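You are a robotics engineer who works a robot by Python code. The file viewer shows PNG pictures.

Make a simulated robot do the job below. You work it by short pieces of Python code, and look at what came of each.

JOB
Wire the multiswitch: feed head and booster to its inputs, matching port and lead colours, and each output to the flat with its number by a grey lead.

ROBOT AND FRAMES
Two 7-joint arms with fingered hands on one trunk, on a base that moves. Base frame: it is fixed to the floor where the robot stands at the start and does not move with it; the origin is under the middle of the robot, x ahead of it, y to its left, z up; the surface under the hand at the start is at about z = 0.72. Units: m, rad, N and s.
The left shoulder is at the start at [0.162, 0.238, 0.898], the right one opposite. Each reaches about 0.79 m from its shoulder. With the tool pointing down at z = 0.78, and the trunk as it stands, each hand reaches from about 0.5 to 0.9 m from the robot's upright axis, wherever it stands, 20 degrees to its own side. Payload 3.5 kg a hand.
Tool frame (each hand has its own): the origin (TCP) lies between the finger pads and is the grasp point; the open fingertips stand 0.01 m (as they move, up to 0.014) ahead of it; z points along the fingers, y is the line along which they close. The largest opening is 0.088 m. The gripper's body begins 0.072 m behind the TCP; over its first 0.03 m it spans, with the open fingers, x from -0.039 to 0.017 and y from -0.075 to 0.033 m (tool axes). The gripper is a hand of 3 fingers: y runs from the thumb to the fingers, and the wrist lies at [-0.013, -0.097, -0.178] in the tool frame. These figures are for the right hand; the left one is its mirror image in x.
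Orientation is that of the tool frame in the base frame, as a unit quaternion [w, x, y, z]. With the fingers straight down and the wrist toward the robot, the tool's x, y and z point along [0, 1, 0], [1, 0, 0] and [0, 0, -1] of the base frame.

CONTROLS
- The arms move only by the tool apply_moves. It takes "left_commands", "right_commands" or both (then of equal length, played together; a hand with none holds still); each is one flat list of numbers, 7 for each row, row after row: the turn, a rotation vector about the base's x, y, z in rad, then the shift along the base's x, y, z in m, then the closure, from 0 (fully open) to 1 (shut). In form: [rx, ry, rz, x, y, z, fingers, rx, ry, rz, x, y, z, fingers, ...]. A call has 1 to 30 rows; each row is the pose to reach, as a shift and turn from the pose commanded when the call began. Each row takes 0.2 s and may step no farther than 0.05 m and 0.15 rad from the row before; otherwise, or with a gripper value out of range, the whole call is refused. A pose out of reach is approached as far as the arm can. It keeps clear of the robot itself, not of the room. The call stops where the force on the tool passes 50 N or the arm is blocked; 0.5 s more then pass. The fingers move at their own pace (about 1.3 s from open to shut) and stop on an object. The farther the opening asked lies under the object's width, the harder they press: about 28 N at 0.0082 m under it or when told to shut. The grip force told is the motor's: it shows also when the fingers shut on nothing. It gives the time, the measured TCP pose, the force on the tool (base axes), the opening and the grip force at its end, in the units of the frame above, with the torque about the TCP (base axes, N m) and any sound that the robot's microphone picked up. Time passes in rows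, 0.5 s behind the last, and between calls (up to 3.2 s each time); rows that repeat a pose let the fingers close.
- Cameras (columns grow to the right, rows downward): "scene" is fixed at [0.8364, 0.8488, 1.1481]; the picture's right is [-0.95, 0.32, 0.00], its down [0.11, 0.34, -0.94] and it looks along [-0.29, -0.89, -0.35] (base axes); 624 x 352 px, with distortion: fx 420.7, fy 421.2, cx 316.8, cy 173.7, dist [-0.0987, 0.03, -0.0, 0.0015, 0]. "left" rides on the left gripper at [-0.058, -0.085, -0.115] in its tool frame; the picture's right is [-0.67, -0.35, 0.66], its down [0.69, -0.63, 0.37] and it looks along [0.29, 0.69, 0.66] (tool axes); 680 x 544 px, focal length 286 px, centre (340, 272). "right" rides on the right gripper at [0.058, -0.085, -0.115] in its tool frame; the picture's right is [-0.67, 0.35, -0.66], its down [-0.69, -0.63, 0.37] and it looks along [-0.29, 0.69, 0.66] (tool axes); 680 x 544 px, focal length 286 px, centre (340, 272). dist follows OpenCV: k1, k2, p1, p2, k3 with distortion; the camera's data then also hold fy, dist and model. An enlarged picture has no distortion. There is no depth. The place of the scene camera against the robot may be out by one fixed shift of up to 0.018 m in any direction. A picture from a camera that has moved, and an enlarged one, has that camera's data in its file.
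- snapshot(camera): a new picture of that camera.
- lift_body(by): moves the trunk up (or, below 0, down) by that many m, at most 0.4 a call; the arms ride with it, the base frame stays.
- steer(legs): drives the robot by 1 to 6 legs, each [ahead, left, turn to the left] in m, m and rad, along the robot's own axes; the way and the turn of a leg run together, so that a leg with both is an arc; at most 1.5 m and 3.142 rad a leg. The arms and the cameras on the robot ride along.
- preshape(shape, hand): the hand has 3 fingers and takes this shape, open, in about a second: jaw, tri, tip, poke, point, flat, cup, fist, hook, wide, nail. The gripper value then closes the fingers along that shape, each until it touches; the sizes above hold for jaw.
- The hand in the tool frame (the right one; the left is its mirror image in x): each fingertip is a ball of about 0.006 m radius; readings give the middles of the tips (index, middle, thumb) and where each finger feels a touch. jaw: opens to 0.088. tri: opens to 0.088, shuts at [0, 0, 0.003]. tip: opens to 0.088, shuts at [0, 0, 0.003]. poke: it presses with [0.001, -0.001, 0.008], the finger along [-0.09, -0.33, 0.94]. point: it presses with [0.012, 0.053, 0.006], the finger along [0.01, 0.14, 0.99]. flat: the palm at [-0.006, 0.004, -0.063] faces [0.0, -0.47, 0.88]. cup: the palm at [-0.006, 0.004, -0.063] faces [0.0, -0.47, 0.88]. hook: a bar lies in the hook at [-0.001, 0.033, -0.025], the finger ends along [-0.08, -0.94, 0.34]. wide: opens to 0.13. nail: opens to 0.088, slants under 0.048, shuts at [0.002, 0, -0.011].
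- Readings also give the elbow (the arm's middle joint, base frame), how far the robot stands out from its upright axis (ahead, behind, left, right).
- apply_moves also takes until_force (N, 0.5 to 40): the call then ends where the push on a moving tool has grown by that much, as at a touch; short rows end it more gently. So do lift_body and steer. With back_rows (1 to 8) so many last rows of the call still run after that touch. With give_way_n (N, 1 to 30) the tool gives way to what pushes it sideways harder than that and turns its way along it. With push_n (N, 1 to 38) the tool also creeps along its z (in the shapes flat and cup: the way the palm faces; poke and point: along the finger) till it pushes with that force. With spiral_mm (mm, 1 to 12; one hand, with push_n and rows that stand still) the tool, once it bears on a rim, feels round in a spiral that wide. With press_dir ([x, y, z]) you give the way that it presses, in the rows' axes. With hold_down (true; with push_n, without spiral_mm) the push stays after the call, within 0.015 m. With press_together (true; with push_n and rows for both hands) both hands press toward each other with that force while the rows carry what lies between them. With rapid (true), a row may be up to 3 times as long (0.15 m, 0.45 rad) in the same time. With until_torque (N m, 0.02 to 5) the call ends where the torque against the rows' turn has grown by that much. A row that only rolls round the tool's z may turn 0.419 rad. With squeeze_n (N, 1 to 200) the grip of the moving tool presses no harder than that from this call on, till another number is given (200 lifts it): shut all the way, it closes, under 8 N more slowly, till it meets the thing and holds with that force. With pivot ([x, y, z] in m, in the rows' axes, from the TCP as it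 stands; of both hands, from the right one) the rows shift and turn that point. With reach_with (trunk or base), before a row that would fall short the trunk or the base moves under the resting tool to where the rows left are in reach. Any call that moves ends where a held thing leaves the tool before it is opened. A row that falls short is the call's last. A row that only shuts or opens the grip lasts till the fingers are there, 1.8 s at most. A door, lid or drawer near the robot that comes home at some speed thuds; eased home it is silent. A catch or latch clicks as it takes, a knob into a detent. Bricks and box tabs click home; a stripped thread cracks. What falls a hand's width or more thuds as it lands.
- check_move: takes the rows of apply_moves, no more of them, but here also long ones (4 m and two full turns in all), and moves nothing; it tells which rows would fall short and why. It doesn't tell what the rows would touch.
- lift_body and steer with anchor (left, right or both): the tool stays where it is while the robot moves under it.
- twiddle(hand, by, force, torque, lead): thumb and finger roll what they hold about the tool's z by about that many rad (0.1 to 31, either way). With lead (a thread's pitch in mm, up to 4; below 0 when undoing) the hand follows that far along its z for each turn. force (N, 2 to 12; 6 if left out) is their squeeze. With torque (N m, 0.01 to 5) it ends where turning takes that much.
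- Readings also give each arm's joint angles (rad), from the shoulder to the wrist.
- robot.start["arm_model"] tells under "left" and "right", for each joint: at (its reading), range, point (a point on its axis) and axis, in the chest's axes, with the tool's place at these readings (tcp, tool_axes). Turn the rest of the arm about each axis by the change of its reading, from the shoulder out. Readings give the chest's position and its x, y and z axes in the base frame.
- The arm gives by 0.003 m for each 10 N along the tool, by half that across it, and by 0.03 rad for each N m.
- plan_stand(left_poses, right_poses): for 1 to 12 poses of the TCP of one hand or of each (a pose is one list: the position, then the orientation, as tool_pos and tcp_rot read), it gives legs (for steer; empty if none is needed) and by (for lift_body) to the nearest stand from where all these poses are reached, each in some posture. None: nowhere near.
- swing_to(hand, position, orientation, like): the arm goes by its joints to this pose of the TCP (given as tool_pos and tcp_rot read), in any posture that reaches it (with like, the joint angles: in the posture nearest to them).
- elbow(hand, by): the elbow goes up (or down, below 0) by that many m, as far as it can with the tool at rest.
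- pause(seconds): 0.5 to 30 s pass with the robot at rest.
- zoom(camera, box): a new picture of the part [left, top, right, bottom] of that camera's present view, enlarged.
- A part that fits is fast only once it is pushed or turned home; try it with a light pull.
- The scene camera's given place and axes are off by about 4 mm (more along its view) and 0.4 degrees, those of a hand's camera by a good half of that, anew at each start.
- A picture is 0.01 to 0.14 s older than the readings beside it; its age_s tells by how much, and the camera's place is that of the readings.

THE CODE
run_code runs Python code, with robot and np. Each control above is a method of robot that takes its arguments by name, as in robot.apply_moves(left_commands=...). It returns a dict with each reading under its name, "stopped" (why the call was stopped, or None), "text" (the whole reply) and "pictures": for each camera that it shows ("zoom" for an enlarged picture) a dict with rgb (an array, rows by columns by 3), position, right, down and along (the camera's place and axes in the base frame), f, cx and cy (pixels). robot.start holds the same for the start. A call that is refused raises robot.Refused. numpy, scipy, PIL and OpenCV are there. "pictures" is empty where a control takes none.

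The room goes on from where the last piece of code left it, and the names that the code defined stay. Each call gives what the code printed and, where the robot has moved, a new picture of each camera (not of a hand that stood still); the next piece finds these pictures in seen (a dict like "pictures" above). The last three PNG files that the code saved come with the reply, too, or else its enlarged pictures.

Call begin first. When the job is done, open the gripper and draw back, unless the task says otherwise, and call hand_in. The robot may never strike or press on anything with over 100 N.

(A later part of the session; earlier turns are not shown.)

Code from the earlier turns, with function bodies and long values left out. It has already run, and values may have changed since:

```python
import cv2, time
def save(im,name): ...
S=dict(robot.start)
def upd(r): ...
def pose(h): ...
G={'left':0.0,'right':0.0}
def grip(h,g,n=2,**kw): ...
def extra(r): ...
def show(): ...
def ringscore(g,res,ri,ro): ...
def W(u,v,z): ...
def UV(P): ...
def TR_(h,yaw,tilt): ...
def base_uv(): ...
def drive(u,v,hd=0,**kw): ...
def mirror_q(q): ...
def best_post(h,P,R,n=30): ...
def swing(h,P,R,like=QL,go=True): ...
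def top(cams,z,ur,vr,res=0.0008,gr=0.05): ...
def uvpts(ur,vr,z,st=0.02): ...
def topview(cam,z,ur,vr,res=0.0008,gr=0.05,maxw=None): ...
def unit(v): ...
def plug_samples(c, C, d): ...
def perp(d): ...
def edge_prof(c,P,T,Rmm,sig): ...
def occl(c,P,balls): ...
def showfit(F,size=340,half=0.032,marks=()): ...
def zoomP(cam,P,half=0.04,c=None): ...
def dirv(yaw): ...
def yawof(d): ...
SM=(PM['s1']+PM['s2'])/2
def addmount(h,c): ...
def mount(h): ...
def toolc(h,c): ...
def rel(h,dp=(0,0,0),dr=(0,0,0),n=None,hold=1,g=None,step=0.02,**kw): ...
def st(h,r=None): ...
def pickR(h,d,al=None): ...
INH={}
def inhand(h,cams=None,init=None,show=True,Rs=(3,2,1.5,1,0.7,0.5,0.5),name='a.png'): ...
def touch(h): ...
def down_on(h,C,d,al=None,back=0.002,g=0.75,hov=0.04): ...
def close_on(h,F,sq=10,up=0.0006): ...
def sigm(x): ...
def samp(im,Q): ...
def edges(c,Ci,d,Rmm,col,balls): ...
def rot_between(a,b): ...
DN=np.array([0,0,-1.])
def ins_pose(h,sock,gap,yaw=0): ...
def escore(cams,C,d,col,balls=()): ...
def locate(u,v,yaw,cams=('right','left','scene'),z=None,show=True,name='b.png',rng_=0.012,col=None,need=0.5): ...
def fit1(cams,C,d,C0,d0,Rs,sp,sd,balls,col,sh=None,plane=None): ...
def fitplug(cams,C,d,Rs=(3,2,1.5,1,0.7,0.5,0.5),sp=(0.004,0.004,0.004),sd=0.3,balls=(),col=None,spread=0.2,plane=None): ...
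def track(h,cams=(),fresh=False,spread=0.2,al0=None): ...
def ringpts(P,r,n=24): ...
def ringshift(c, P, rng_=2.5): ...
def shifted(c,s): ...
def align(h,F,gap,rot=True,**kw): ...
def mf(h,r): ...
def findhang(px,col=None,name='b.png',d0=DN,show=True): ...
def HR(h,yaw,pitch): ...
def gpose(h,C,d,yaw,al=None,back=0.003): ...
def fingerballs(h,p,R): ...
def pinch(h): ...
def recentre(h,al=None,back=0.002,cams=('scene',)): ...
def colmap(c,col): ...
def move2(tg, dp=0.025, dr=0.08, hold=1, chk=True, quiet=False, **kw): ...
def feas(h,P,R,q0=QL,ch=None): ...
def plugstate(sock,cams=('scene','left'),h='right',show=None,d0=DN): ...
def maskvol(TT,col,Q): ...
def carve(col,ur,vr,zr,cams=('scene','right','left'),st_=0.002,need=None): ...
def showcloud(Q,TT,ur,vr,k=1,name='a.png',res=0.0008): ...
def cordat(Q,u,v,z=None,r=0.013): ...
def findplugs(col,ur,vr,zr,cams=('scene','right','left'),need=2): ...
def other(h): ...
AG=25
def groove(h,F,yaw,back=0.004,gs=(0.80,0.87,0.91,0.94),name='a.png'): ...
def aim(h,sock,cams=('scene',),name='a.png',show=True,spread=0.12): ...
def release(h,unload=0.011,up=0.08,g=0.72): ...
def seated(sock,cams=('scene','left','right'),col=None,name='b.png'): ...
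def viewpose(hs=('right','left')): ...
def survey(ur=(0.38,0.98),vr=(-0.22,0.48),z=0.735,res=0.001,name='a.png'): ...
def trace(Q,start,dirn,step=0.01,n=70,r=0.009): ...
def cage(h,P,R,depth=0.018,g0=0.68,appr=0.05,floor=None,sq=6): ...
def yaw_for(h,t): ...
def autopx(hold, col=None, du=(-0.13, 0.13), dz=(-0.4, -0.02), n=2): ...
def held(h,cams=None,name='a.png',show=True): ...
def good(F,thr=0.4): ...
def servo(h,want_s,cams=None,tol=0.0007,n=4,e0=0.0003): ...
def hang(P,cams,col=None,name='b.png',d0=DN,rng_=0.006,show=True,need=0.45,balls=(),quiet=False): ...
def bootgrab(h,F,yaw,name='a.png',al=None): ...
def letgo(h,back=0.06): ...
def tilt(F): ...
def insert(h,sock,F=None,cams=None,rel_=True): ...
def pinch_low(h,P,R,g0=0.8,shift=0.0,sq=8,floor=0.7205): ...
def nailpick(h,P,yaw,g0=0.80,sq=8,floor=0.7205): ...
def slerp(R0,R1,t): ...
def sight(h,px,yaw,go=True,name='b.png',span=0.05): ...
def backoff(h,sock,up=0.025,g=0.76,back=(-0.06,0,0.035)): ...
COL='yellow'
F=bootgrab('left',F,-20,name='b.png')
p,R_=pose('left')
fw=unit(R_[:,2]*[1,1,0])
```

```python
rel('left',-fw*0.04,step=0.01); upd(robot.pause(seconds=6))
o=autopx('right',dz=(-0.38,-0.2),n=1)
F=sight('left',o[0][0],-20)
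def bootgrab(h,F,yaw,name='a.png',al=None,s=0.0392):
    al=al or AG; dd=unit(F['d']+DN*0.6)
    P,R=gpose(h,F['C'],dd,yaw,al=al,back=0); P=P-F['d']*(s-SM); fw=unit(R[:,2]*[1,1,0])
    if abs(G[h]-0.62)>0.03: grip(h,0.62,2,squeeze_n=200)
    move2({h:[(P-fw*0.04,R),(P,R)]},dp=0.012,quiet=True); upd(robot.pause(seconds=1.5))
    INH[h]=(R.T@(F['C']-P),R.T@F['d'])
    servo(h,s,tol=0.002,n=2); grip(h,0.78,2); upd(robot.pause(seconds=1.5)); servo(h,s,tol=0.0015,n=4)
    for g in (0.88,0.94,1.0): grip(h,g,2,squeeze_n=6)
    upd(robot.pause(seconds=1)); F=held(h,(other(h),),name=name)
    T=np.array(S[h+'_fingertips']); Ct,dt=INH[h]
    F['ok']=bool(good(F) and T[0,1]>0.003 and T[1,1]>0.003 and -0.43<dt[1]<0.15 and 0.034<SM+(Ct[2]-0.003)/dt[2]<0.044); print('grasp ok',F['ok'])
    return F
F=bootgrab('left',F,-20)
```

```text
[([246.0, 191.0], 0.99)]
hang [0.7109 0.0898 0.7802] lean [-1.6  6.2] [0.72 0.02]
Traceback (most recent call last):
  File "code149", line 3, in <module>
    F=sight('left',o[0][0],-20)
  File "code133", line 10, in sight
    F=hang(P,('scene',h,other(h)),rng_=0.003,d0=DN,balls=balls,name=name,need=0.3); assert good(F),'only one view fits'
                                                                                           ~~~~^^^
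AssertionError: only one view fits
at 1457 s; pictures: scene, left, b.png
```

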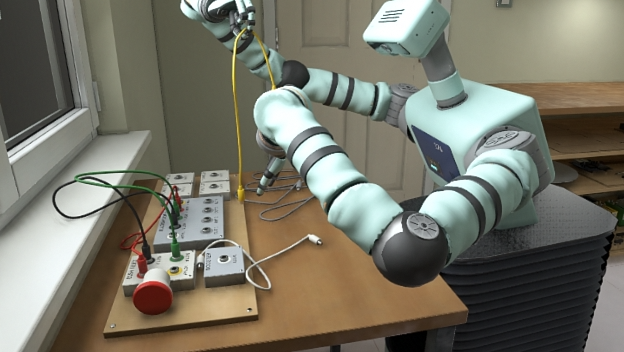

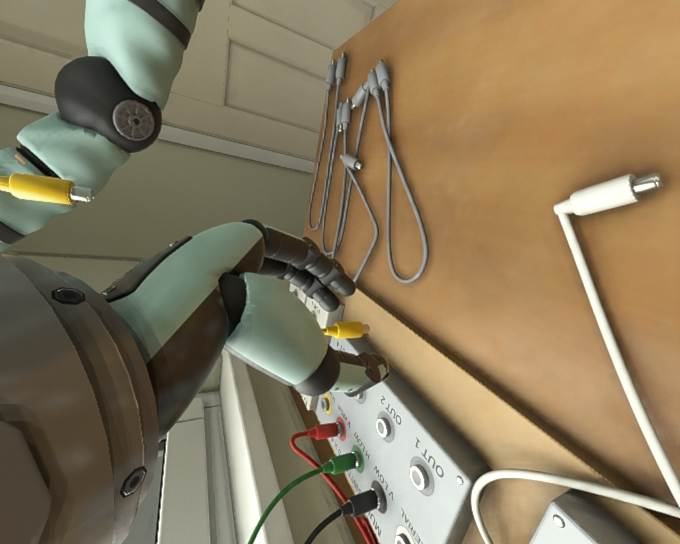

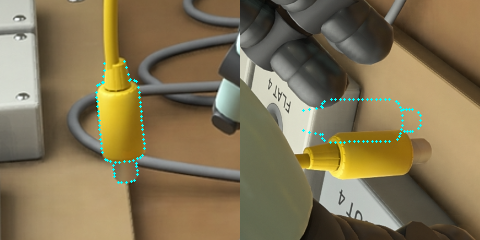

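```python
def bootgrab(h,F,yaw,name='a.png',al=None,s=0.0392):
    al=al or AG; dd=unit(F['d']+DN*0.6)
    P,R=gpose(h,F['C'],dd,yaw,al=al,back=0); P=P-F['d']*(s-SM); fw=unit(R[:,2]*[1,1,0])
    if abs(G[h]-0.62)>0.03: grip(h,0.62,2,squeeze_n=200)
    move2({h:[(P-fw*0.04,R),(P,R)]},dp=0.012,quiet=True); upd(robot.pause(seconds=1.5))
    INH[h]=(R.T@(F['C']-P),R.T@F['d'])
    servo(h,s,tol=0.002,n=2); grip(h,0.78,2); upd(robot.pause(seconds=1.5)); servo(h,s,tol=0.0015,n=4)
    for g in (0.88,0.94,1.0): grip(h,g,2,squeeze_n=6)
    upd(robot.pause(seconds=1)); F=held(h,(other(h),),name=name)
    T=np.array(S[h+'_fingertips']); Ct,dt=INH[h]
    F['ok']=bool(good(F) and T[0,1]>0.003 and T[1,1]>0.003 and -0.43<dt[1]<0.15 and 0.034<SM+(Ct[2]-0.003)/dt[2]<0.044); print('grasp ok',F['ok'])
    return F
def swingamp(P,cam,n=5,half=0.04):
    out=[]
    for i in range(n):
        upd(robot.pause(seconds=0.5)); c=zoomP(cam,P,half); m=colmap(c,COL); m=cv2.erode(m,np.ones((25,25),np.uint8))
        yy,xx=np.nonzero(m>0.5); dep=(P-c['position'])@c['along']; out.append(np.array([xx.mean(),yy.mean()])*dep/c['f']*1000)
    return np.ptp(np.array(out),axis=0).round(1)
Pq=W(0.711,0.105,0.787)
for k in range(3):
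    print(S['clock'],swingamp(Pq,'scene'),swingamp(Pq,'left')); upd(robot.pause(seconds=15))
save(zoomP('left',Pq,0.05)['rgb'],'a.png')
```

```text
1455.8 [10.5  1.8] [0.5 5.5]
1481.8 [0.1 0. ] [0.1 0. ]
1501.9 [0.  0.1] [0.1 0.1]
at 1522 s; pictures: scene, a.png
```

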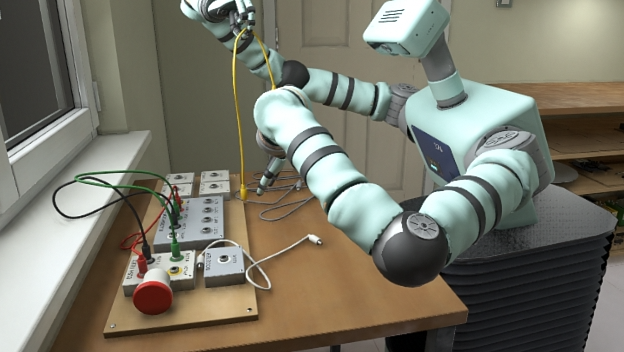

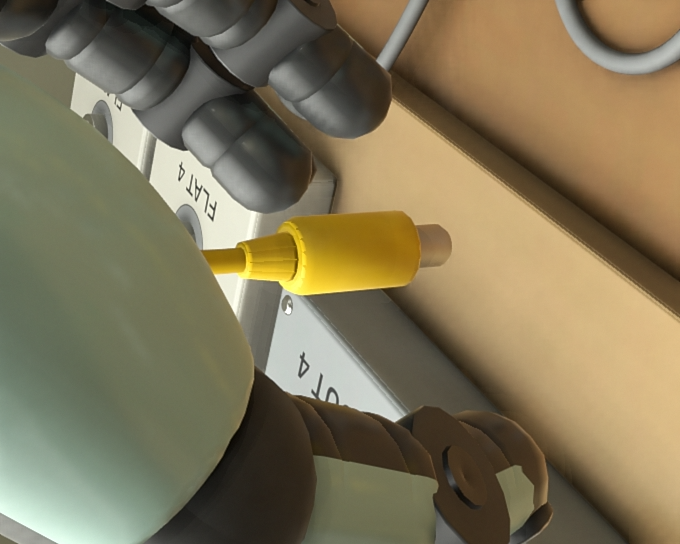

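```python
o=autopx('right',dz=(-0.38,-0.2),n=1)
F=sight('left',o[0][0],-20,go=False)
F=bootgrab('left',F,-20)
```

```text
[([244.0, 193.0], 0.99)]
hang [0.7076 0.1045 0.7878] lean [-2.6  0.9] [0.67 0.72]
  off [ 0.1 -0.2  0.1] [0.68 0.6 ];
  off [ 0.5 -2.4  0.5] [0.7  0.63];  off [-1.1  1.9 -1.1] [0.68 0.63];  off [0.5 0.1 0.7] [0.71 0.62];
hang [0.7104 0.1018 0.7881] lean [4.6 3.3] [0.68 0.7 ]
held alpha 20 side -5 boot xy [2.1 4.2] s 40.9 tips [-6.  6.  7.  8.  0. -6.] 6.0
grasp ok True
at 1537 s; pictures: scene, left, b.png, a.png
```

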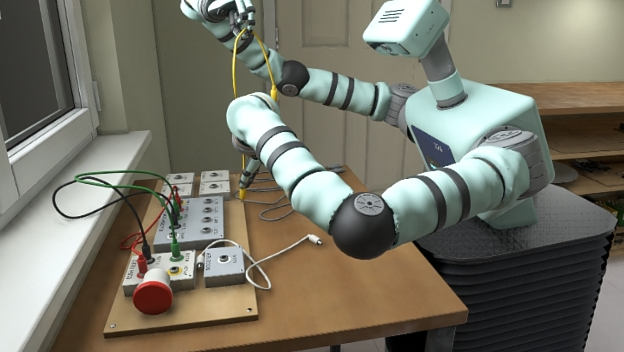

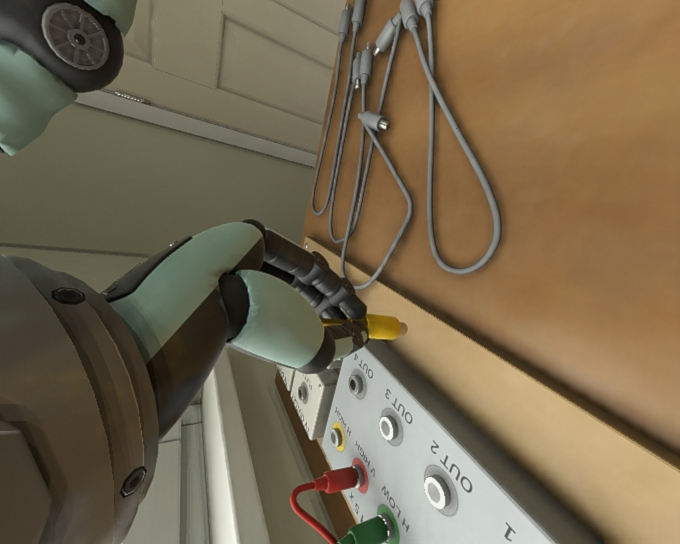

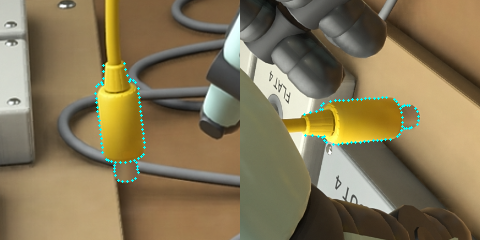

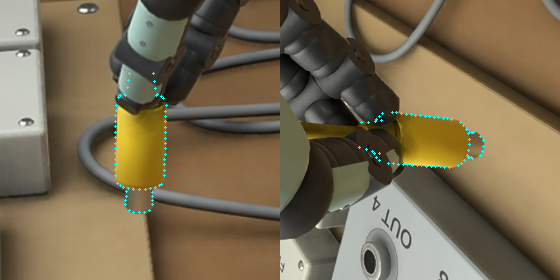

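```python
pl,Rl=pose('left')
for y in (20,10,0): print(y,feas('left',*ins_pose('left','m_yellow',0.045,yaw=y)))
P,R=ins_pose('left','m_yellow',0.028,yaw=10)
move2({'left':[(pl+[0,0.02,0.045],Rl),(W(0.78,0.08,0.86),slerp(Rl,R,0.5)),(P+[0,0,0.02],R),(P,R)],
       'right':[(W(0.70,0.01,1.07),HR('right',15,30)),(W(0.73,-0.08,1.03),HR('right',0,15)),(W(0.77,-0.11,0.98),TR_('right',-15,5)),(W(0.78,-0.11,0.96),TR_('right',-15,5))]},dp=0.015,dr=0.06)
upd(robot.pause(seconds=1))
F=aim('left','m_yellow',('scene','right'),spread=0.2)
```

```text
20 (np.float64(0.5147723536116069), array([ 2.2411,  0.5537, -1.4219,  0.9748, -1.6797,  0.9842,  2.4872]))
10 (np.float64(0.747955501849193), array([ 2.2191,  0.5371, -1.3844,  0.8777, -1.5004,  1.0321,  2.1396]))
0 (np.float64(0.682938915850158), array([ 2.1993,  0.4833, -1.3217,  0.7178, -1.3941,  1.1683,  1.7741]))
left [0.846  0.0591 0.8328] err 0.0016 0.2 F [0.5, 0.9, -0.4] q [ 1.99  0.45 -0.86  0.93 -2.11  1.3   2.1 ]
right [ 0.7776 -0.1073  0.9601] err 0.0036 0.1 F [0.5, 0.1, 0.1] q [ 2.02  1.11 -0.72  1.05 -2.02  2.09  1.65]
t 1544.1 tip-sock [ 0.6  3.3 30. ] lean [2.2 1.2] alpha 17 side -6 [-4.5  1.2 20.6] [0.62 0.48 0.56] [99, 23, 21]
at 1544 s; pictures: scene, right, left, a.png
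```

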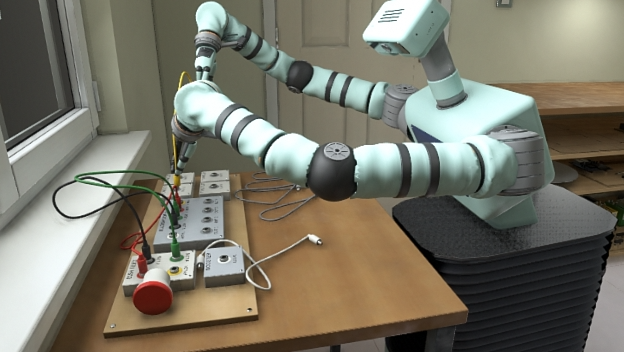

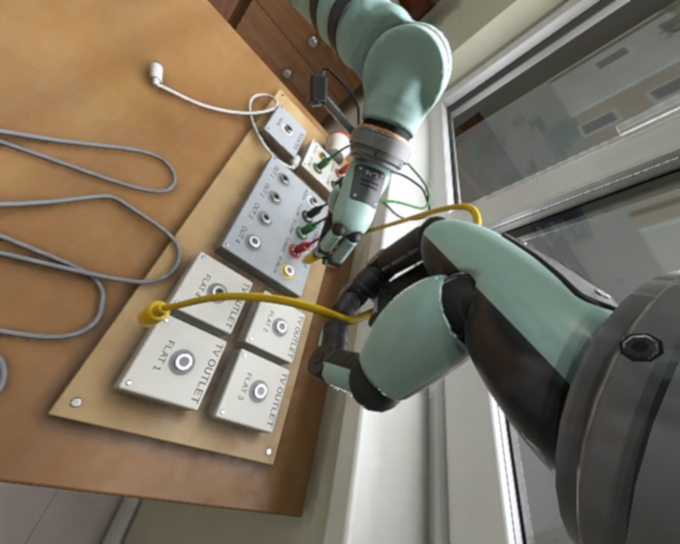

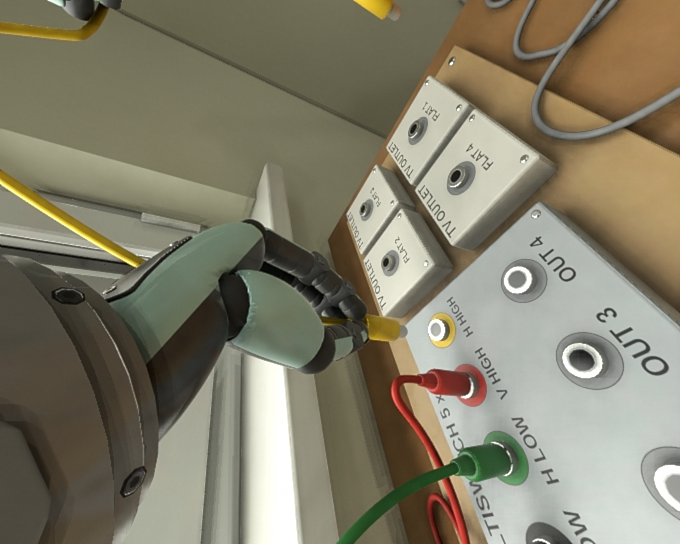

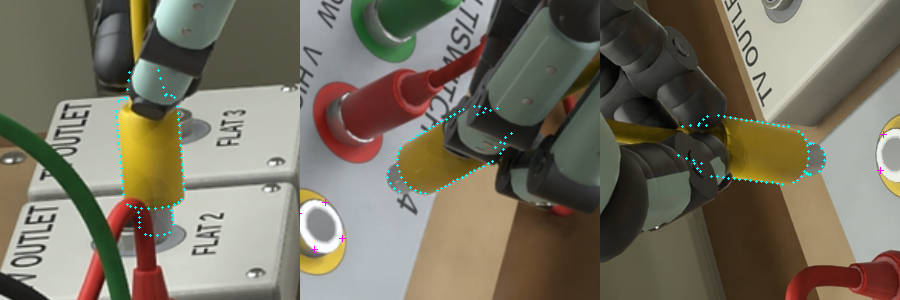

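```python
rel('right',[0,0,-0.015],step=0.01)
F=insert('left','m_yellow',None,rel_=False)
```

```text
t 1546.4 tip-sock [ 0.5  3.6 30.3] lean [2.2 1.2] alpha 18 side -6 [-4.5  1.1 20.6] [0.62 0.38 0.59] [99, 22, 21]
t 1548.8 tip-sock [ 1.5 -1.1  4.1] lean [ 1.9 -0.5] alpha 16 side -4 [-4.7  0.9 20.2] [0.46 0.45 0.74] [99, 19, 16]
t 1549.5 tip-sock [-1.2  0.4  3.7] lean [-2.   1.4] alpha 18 side -6 [-4.3  1.5 21. ] [0.33 0.34 0.8 ] [99, 19, 16]
Traceback (most recent call last):
  File "code153", line 2, in <module>
    F=insert('left','m_yellow',None,rel_=False)
  File "code85", line 10, in insert
    F=aim(h,sock,cams,name='c.png'); assert good(F,0.35),'aim poor'
                                            ~~~~^^^^^^^^
AssertionError: aim poor
at 1549 s; pictures: scene, right, left, c.png
```

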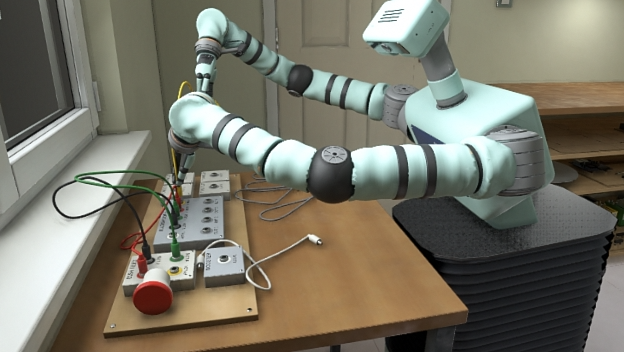

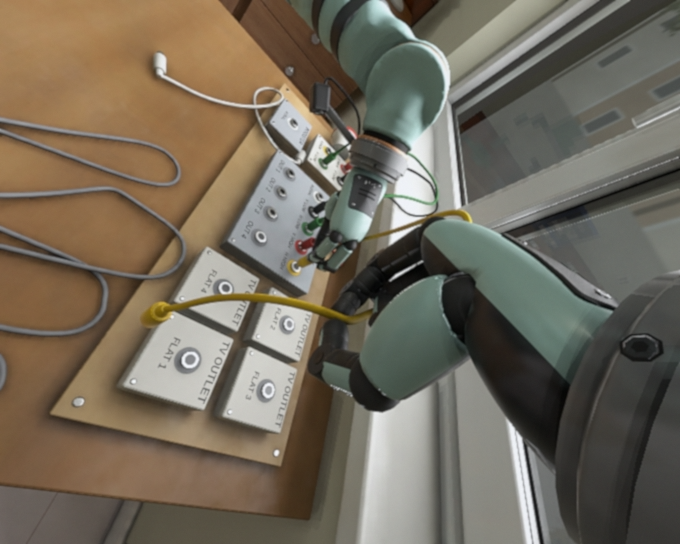

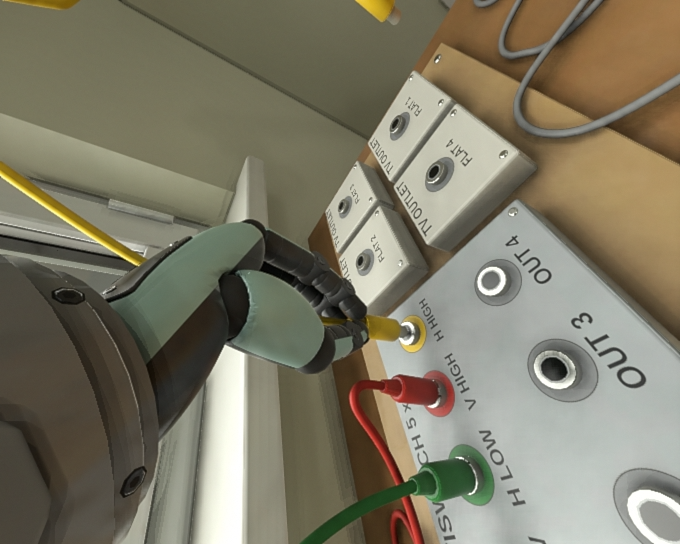

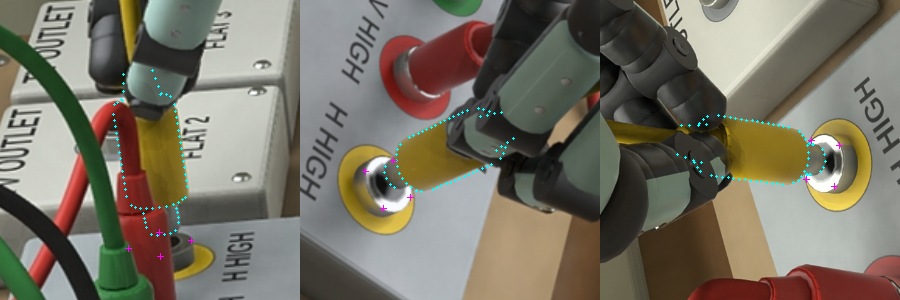

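```python
F=aim('left','m_yellow',('right',),spread=0.1,name='a.png')
F=aim('left','m_yellow',('right','scene'),spread=0.1,name='b.png')
c=zoomP('right',F['C'],0.025); save(np.hstack([c['rgb'],np.repeat((colmap(c,'yellow')*255).astype(np.uint8)[...,None],3,2)]),'c.png')
```

```text
t 1549.5 tip-sock [-1.2  0.6  3.8] lean [-2.1  1.5] alpha 18 side -6 [-4.4  1.4 20.9] [0.3  0.82] [18, 16]
t 1549.5 tip-sock [-1.   0.5  3.8] lean [-1.2  0.9] alpha 17 side -6 [-4.4  1.3 20.9] [0.39 0.31 0.8 ] [19, 99, 16]
at 1549 s; pictures: a.png, b.png, c.png
```

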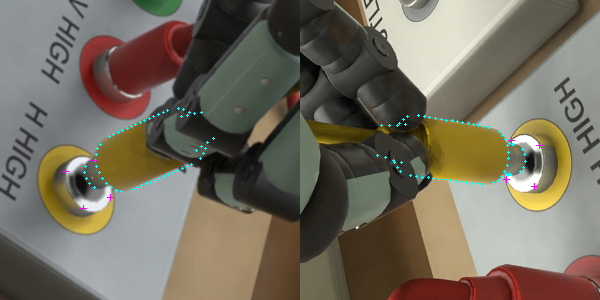

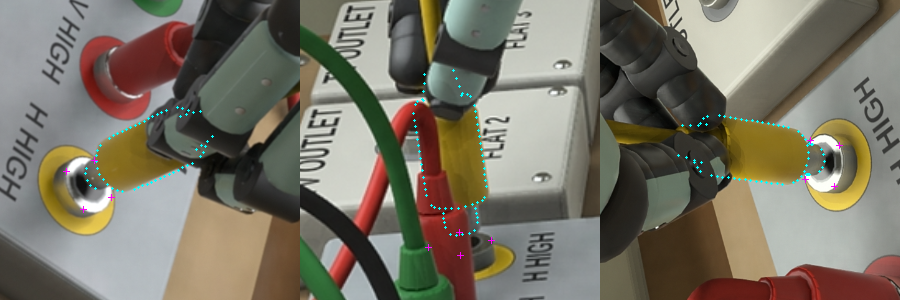

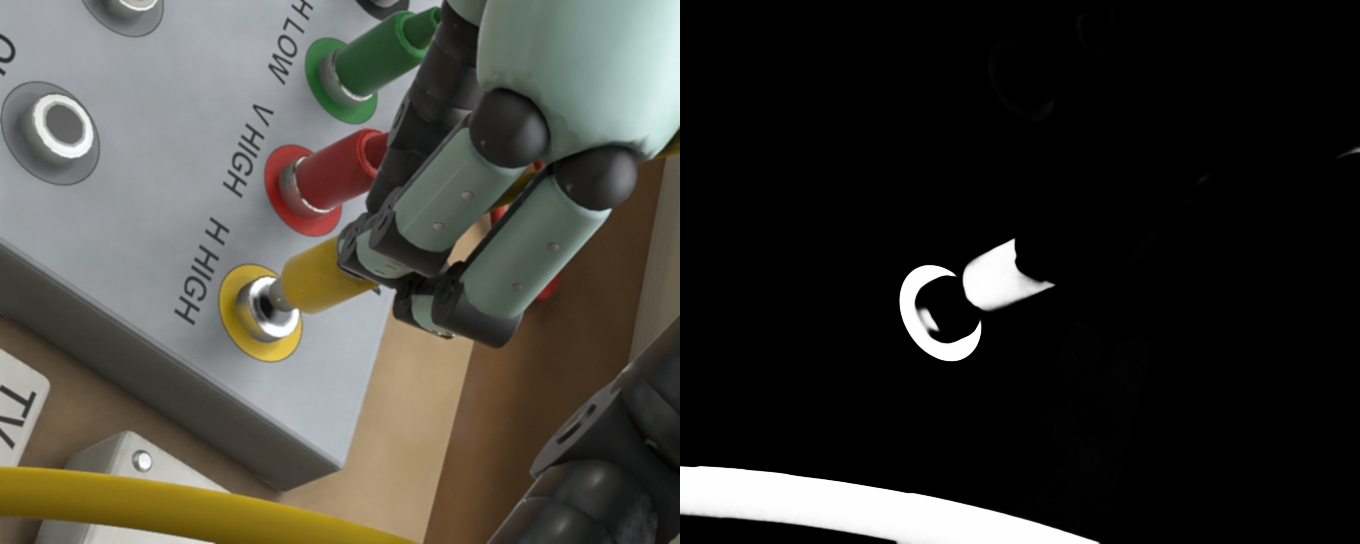

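```python
THR=0.27
def insert(h,sock,F=None,cams=None,rel_=False):
    cams=cams or ('scene',other(h))
    if F is None: F=aim(h,sock,cams,show=False,spread=0.2)
    assert good(F,THR),'aim poor'
    for k in range(5):
        r=align(h,F,0.005 if (k==0 and F['err'][2]>0.006) or tilt(F)>2.5 else 0.003,rot=tilt(F)>2.0,until_force=4)
        if r['stopped']: st(h,r); raise RuntimeError('touched while aligning')
        F=aim(h,sock,cams,name='c.png'); assert good(F,THR),'aim poor'
        if np.hypot(*F['err'][:2])<0.0008 and tilt(F)<3: break
    assert np.hypot(*F['err'][:2])<0.0013
    align(h,F,0.0,rot=False); z0=pose(h)[0][2]; snapd=False; log=[]
    for i in range(16):
        r=rel(h,[0,0,-0.002],hold=2); f=np.array(mf(h,r)); log.append('%.1f:%.0f'%((pose(h)[0][2]-z0)*1000,f[2])+('*' if 'heard' in r['text'] else ''))
        if 'heard' in r['text']: log.append(extra(r))
        snapd|='snap' in r['text']
        if r['stopped'] or np.hypot(f[0],f[1])>6 or f[2]>21 or (snapd and f[2]>13): break
        if not snapd and i in (2,4,7):
            F=aim(h,sock,cams,name='c.png',spread=0)
            if tilt(F)>11 or np.hypot(*F['err'][:2])>0.0025: print(log); raise RuntimeError('plug askew')
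    print(' '.join(log),UV(f).round(1)); assert snapd,'no snap'
    if rel_: release(h); return seated(sock)
insert('left','m_yellow',F)
```

```text
t 1550.3 tip-sock [ 1.  -0.7  2.5] lean [-0.3  0.5] alpha 16 side -5 [-4.6  1.2 20.7] [0.46 0.3  0.75] [99, 18, 16]
t 1550.9 tip-sock [-0.3  0.1  3. ] lean [-1.   0.8] alpha 17 side -5 [-4.3  1.7 21.5] [0.3  0.33 0.8 ] [99, 19, 16]
t 1553.4 tip-sock [ 0.9 -0.8 -3.4] lean [ 2.3 -0.9] alpha 14 side -3 [-3.5  2.1 21.2] [0.24 0.39 0.85] [99, 16, 12]
t 1554.8 tip-sock [ 0.5 -0.5 -3.3] lean [2.3 1. ] alpha 14 side -5 [-3.2  1.5 19. ] [0.26 0.36 0.79] [99, 14, 14]
-1.9:1 -2.8:4 -2.9:5 -4.7:7 -5.6:8 -7.9:10 -10.2:9* heard: snap -11.1:9 -11.6:13 -12.3:16 [ 1.7 -1.1 15.7]
at 1559 s; pictures: scene, left, c.png
```

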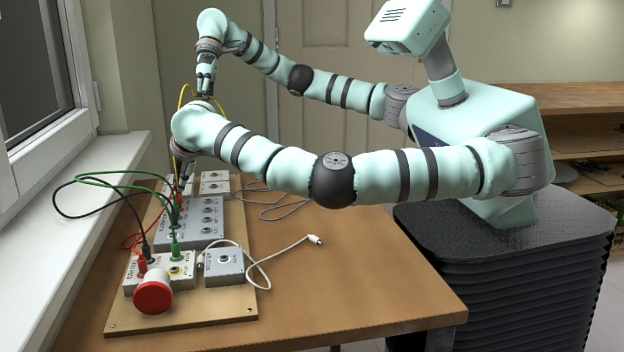

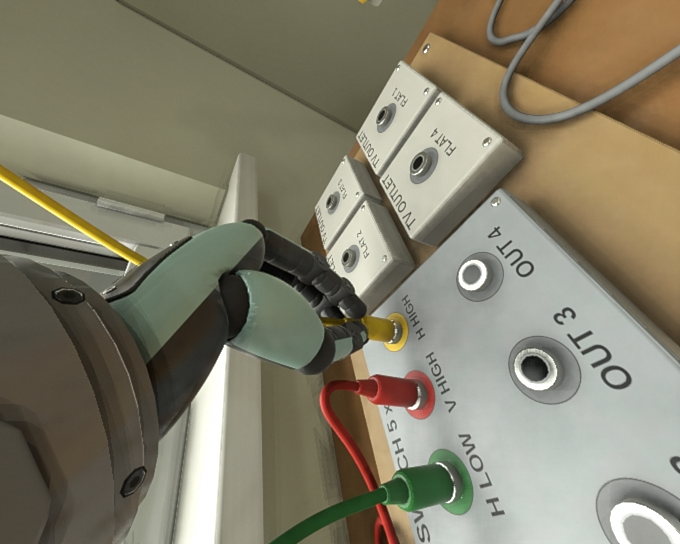

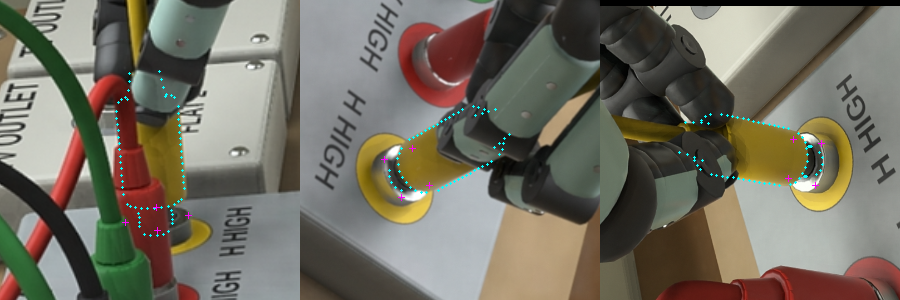

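```python
backoff('left','m_yellow')
move2({'left':[(W(0.66,0.25,0.89),TR_('left',0,25))]},dp=0.03,quiet=True)
move2({'right':[(W(0.79,0.10,0.97),HR('right',-15,35))]},dp=0.015,dr=0.06)
upd(robot.pause(seconds=8))
o=autopx('right',dz=(-0.17,-0.04),n=1)
F=sight('left',o[0][0],0)
```

```text
left [0.8443 0.0573 0.8175] F [-0.6, -0.2, -0.5] T [-0.02, 0.01, 0.01] w 0.0202 ff 0.1 tips [-0.008, 0.0162, 0.004] [0.0003, -0.0172, 0.0027]  
left [0.7858 0.0568 0.8537] F [0.2, 0.5, -0.8] T [0.0, -0.01, -0.02] w 0.0202 ff 0.0 tips [-0.0075, 0.0162, 0.0031] [0.0003, -0.0172, 0.0027]  
hang [0.8486 0.0548 0.7733] lean [ 1.4 -0.4] [0.31 0.71 0.42]
m_yellow gap -0.9
right [0.7905 0.1002 0.9703] err 0.0006 0.4 F [0.5, -0.5, 0.0] q [ 1.74  0.7  -0.28  1.27 -1.89  1.49  2.19]
[([227.0, 169.0], 1.0)]
hang [0.7394 0.1068 0.8454] lean [-0.1  0.5] [0.71 0.72 0.52]
at 1586 s; pictures: scene, right, left, c.png, b.png
```

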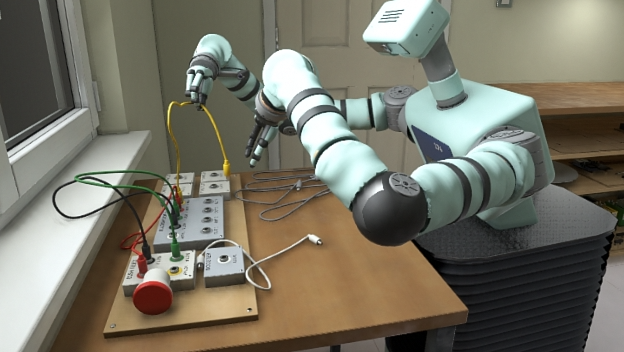

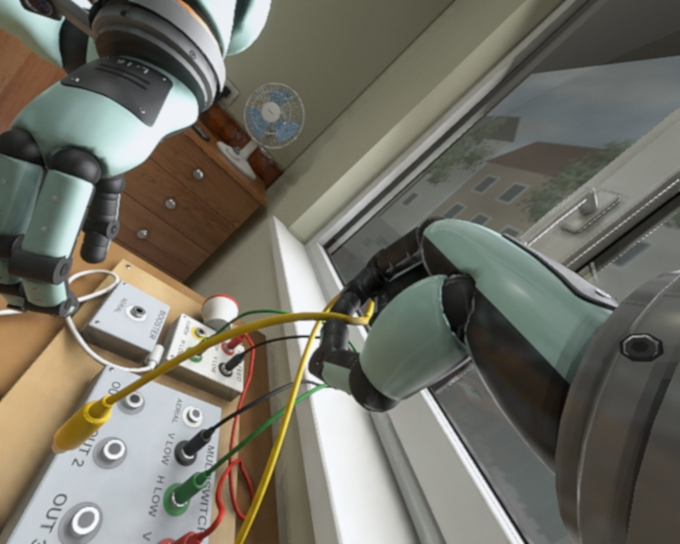

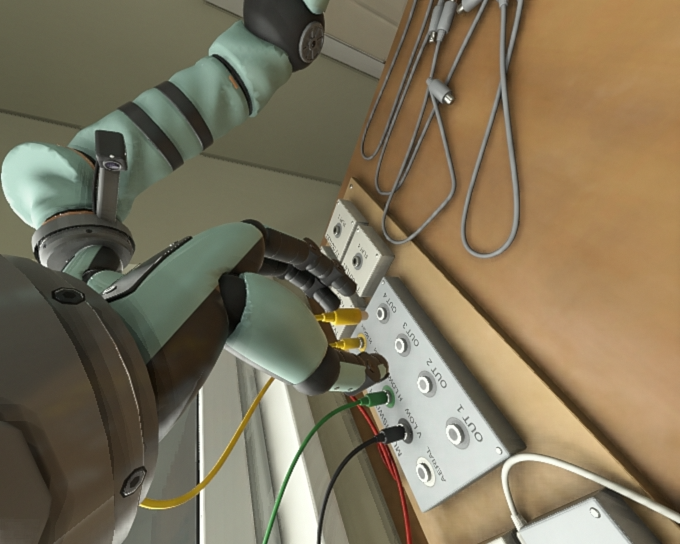

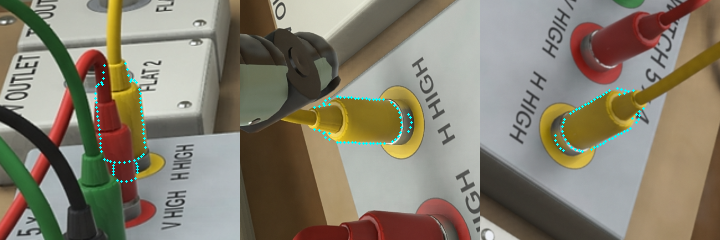

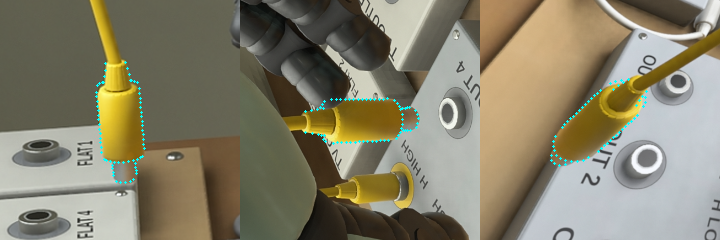

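```python
F=bootgrab('left',F,0); assert F['ok']
P,R=ins_pose('left','d_yellow',0.025,yaw=20)
pl,Rl=pose('left')
move2({'left':[(W(0.745,0.125,0.89),Rl),(W(0.77,0.21,0.895),slerp(Rl,R,0.5)),(W(0.81,0.275,0.905),R)],
       'right':[(W(0.79,0.09,0.97),HR('right',-15,40)),(W(0.82,0.145,0.96),HR('right',-20,45)),(W(0.875,0.205,0.95),HR('right',-25,50))]},dp=0.012,dr=0.06)
upd(robot.pause(seconds=0.5)); st('left')
save(zoomP('scene',W(0.86,0.2,0.87),0.16)['rgb'],'b.png')
```

```text
off [0.3 1.2 2.9] [0.77 0.71 0.  ];  off [-0.7 -0.6 -0.5] [0.81 0.71 0.  ];
  off [0.8 0.6 1.6] [0.78 0.75 0.14];  off [ 0.6  0.5 -0.7] [0.79 0.76 0.  ];
hang [0.7429 0.1048 0.8437] lean [-0.9  7.5] [0.83 0.84 0.19]
held alpha 26 side -7 boot xy [0.5 2.4] s 38.6 tips [-7.  7.  8.  8.  0. -6.] 3.9
grasp ok True
left [0.8099 0.2727 0.903 ] err 0.0031 0.5 F [-0.9, 0.4, -0.2] q [ 1.78  1.06 -0.66  1.56 -2.12  1.42  2.24]
right [0.874  0.2056 0.9483] err 0.0021 0.2 F [-0.3, -0.2, -0.7] q [ 1.78  0.36 -0.21  0.95 -1.92  1.01  2.14]
left [0.8098 0.2729 0.9033] F [0.2, -0.2, -0.3] T [0.0, -0.02, -0.01] w 0.0011 ff 6.2 tips [-0.007, 0.0045, 0.0025] [-0.0009, -0.0044, 0.0027]
at 1607 s; pictures: scene, right, left, a.png, b.png
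```

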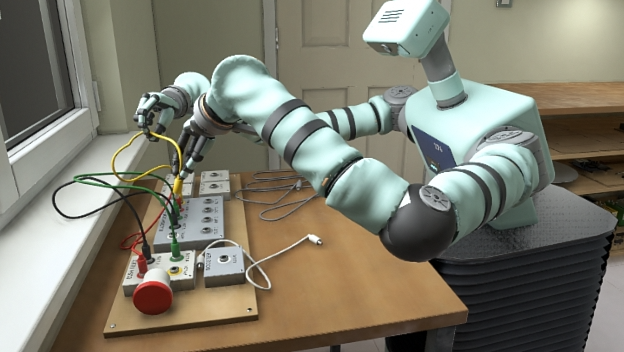

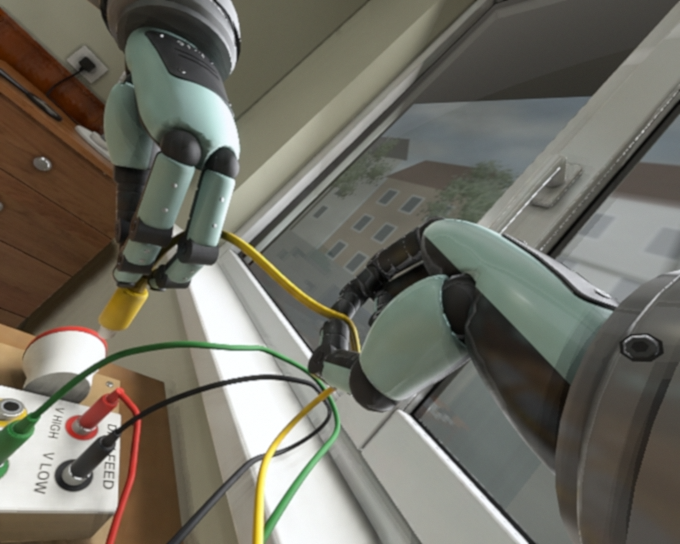

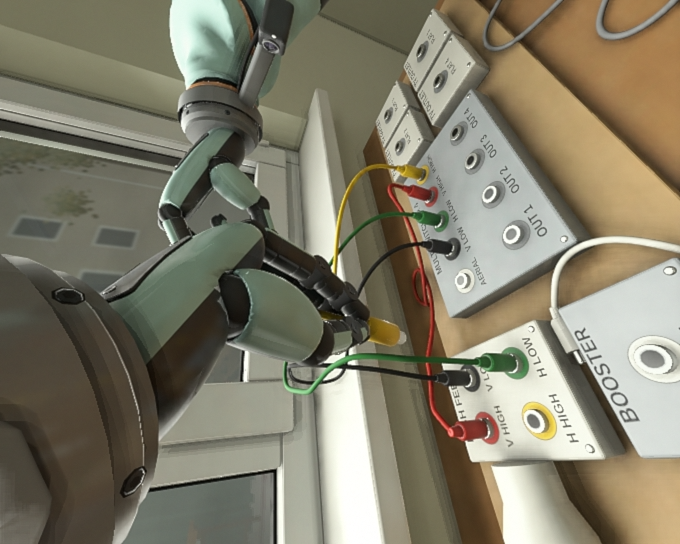

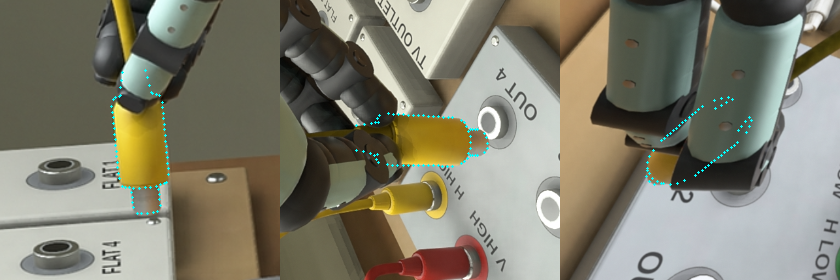

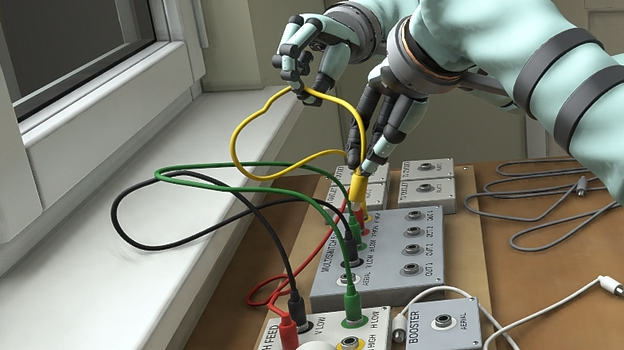

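```python
F=held('left',('right',))
```

```text
hang [0.818  0.272  0.8822] lean [14.1  6.4] [0.78 0.7  0.53]
held alpha 11 side -8 boot xy [1.4 4.6] s 42.2 tips [-7.  4.  8.  7. -1. -4.] 6.2
at 1607 s; pictures: a.png
```

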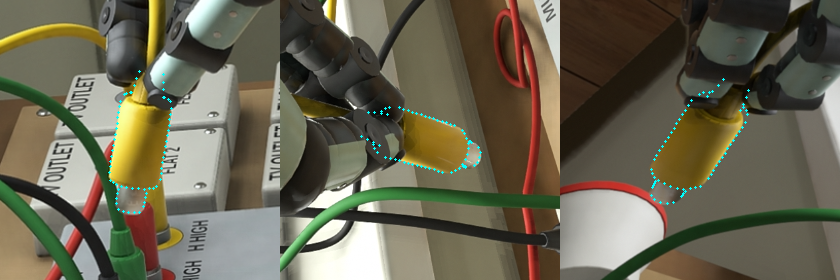

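```python
grip('right',0.45,3,squeeze_n=200); p,R_=pose('right'); rel('right',-R_[:,2]*0.07,step=0.015)
move2({'right':[(W(0.76,0.09,0.97),TR_('right',-15,10))]},dp=0.03,quiet=True)
held('left',('right',),show=False)
P,R=ins_pose('left','d_yellow',0.025,yaw=20)
move2({'left':[(W(0.80,0.335,0.90),R),(P+[0,0,0.02],R),(P,R)]},dp=0.012,dr=0.06)
upd(robot.pause(seconds=1))
F=aim('left','d_yellow',('scene','right'),spread=0.2)
```

```text
hang [0.8178 0.272  0.882 ] lean [13.1  7.2] [0.77 0.62 0.49]
held alpha 11 side -9 boot xy [1.5 4.7] s 42.3 tips [-7.  4.  8.  7. -1. -4.] 6.1
left [0.8301 0.3326 0.8314] err 0.0008 0.5 F [-0.4, 0.1, -1.1] q [ 1.65  1.06 -0.62  1.26 -1.86  1.47  1.95]
t 1617.6 tip-sock [-1.6  0.8 26.2] lean [-1.1 -0.1] alpha 12 side -10 [-3.6  0.6 22.9] [0.82 0.64 0.79] [99, 22, 23]
at 1618 s; pictures: scene, right, left, a.png
```

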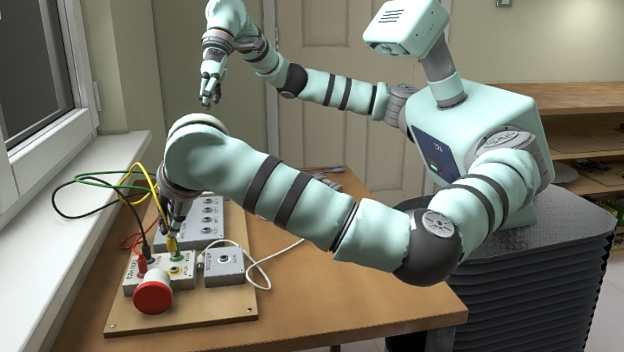

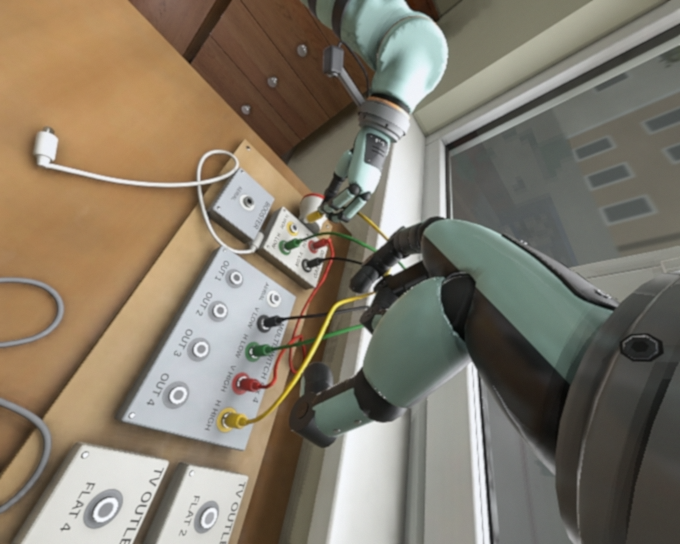

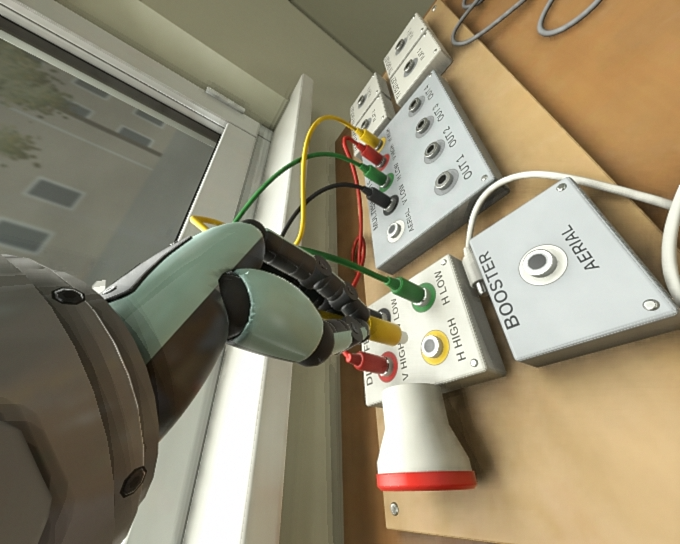

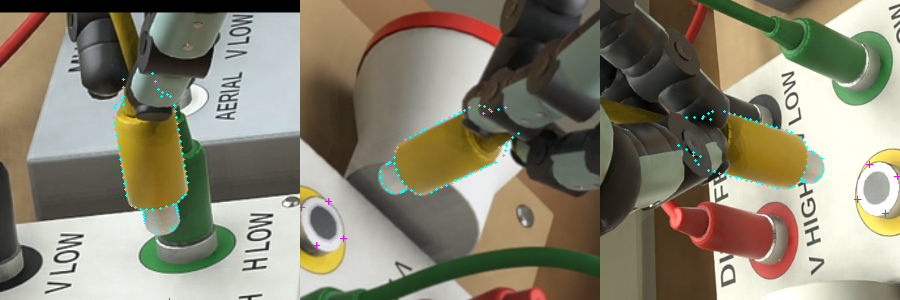

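```python
insert('left','d_yellow',F)
backoff('left','d_yellow')
viewpose()
COL='white'
survey((0.48,0.88),(0.12,0.42),0.735,res=0.0007)
```

```text
t 1618.8 tip-sock [0.2 0.2 4.3] lean [-1.6  0.2] alpha 13 side -10 [-4.  -0.1 21.4] [0.78 0.65 0.74] [99, 18, 18]
t 1621.4 tip-sock [ 0.6 -0.6 -1.8] lean [1.8 0.2] alpha 10 side -9 [-2.7  0.7 22.7] [0.75 0.58 0.84] [99, 16, 15]
t 1622.8 tip-sock [ 0.3 -0.9 -3.6] lean [ 0.6 -0.4] alpha 11 side -9 [-2.8  0.9 21.9] [0.82 0.58 0.76] [99, 14, 16]
-0.3:2 -2.6:4 -4.0:5 -5.9:7 -6.0:9 -7.1:10 -10.6:10* heard: snap -11.7:10 -11.9:13 -12.1:17 [-0.8  0.5 16.9]
left [0.8312 0.3348 0.8212] F [0.2, -0.1, 0.6] T [-0.01, 0.02, 0.02] w 0.0216 ff 0.1 tips [-0.0082, 0.0158, 0.0036] [0.0001, -0.017, 0.0017]  
left [0.7717 0.333  0.8547] F [-0.4, 0.4, -0.1] T [0.0, 0.01, 0.03] w 0.0215 ff 0.0 tips [-0.0082, 0.0158, 0.0036] [0.0001, -0.017, 0.0017]  
hang [0.8341 0.3282 0.7742] lean [-1.1  2.1] [0.77 0.57 0.68]
d_yellow gap -0.0
at 1650 s; pictures: scene, right, left, c.png, a.png
```

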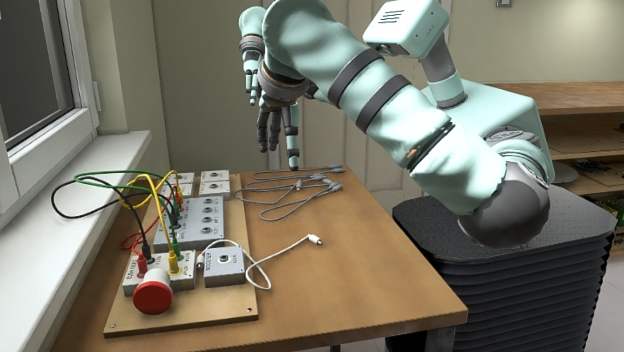

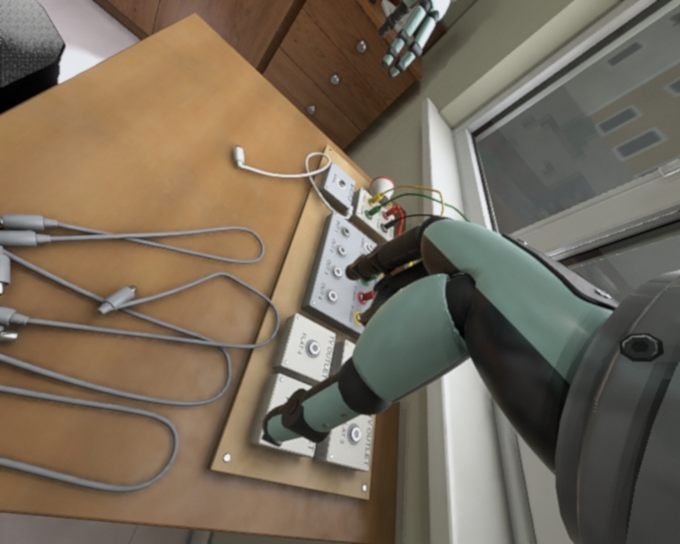

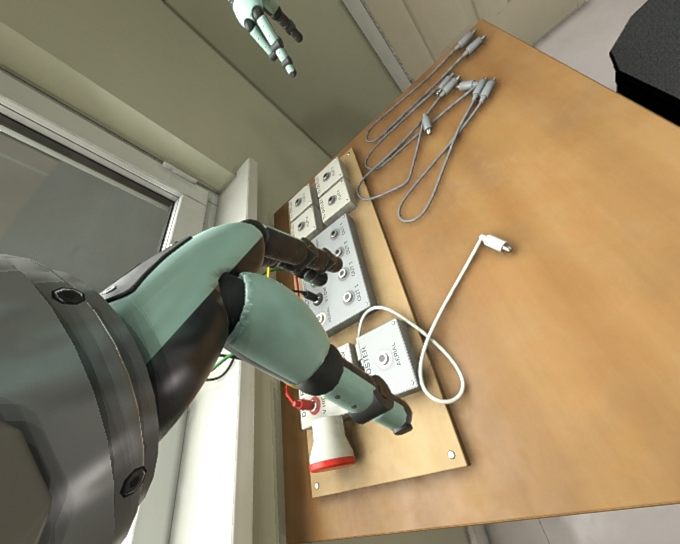

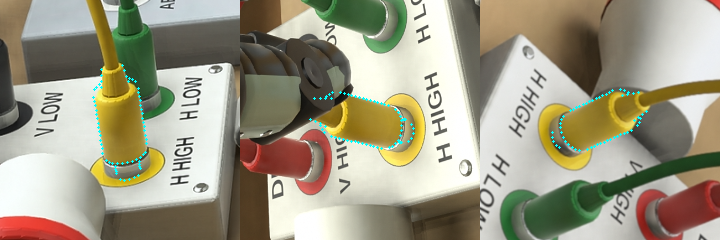

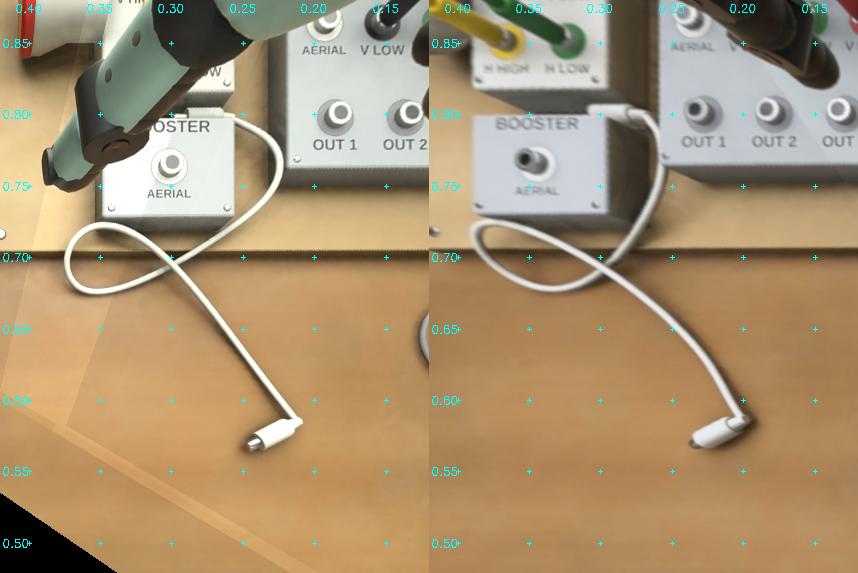

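```python
ur,vr=(0.56,0.70),(0.19,0.33)
Q,TT=carve('white',ur,vr,(0.721,0.78),st_=0.0015)
for u,v in [(0.62,0.24),(0.64,0.255),(0.66,0.27),(0.68,0.285)]: cordat(Q,u,v,0.735,r=0.011)
P,t=cordat(Q,0.67,0.277,0.738,r=0.012); yw=yaw_for('right',t); print(yw)
showcloud(Q,TT,ur,vr,res=0.0005,name='a.png')
print(feas('right',np.array([P[0],P[1],0.716]),TR_('right',yw,0)))
```

```text
cord [0.6218 0.2327 0.7251] [ 0.81  0.58 -0.06] 217
cord [0.6446 0.25   0.7255] [0.77 0.63 0.07] 218
cord [0.6648 0.2677 0.7286] [0.73 0.67 0.16] 249
cord [0.6811 0.2839 0.7329] [0.68 0.7  0.2 ] 256
cord [0.674  0.2766 0.7309] [0.69 0.7  0.19] 269
45.15449737591527
(np.float64(0.5659962167619085), array([ 2.11  ,  0.1646, -1.4401,  0.6103, -1.3464,  1.7406,  1.0721]))
at 1652 s; pictures: a.png
```

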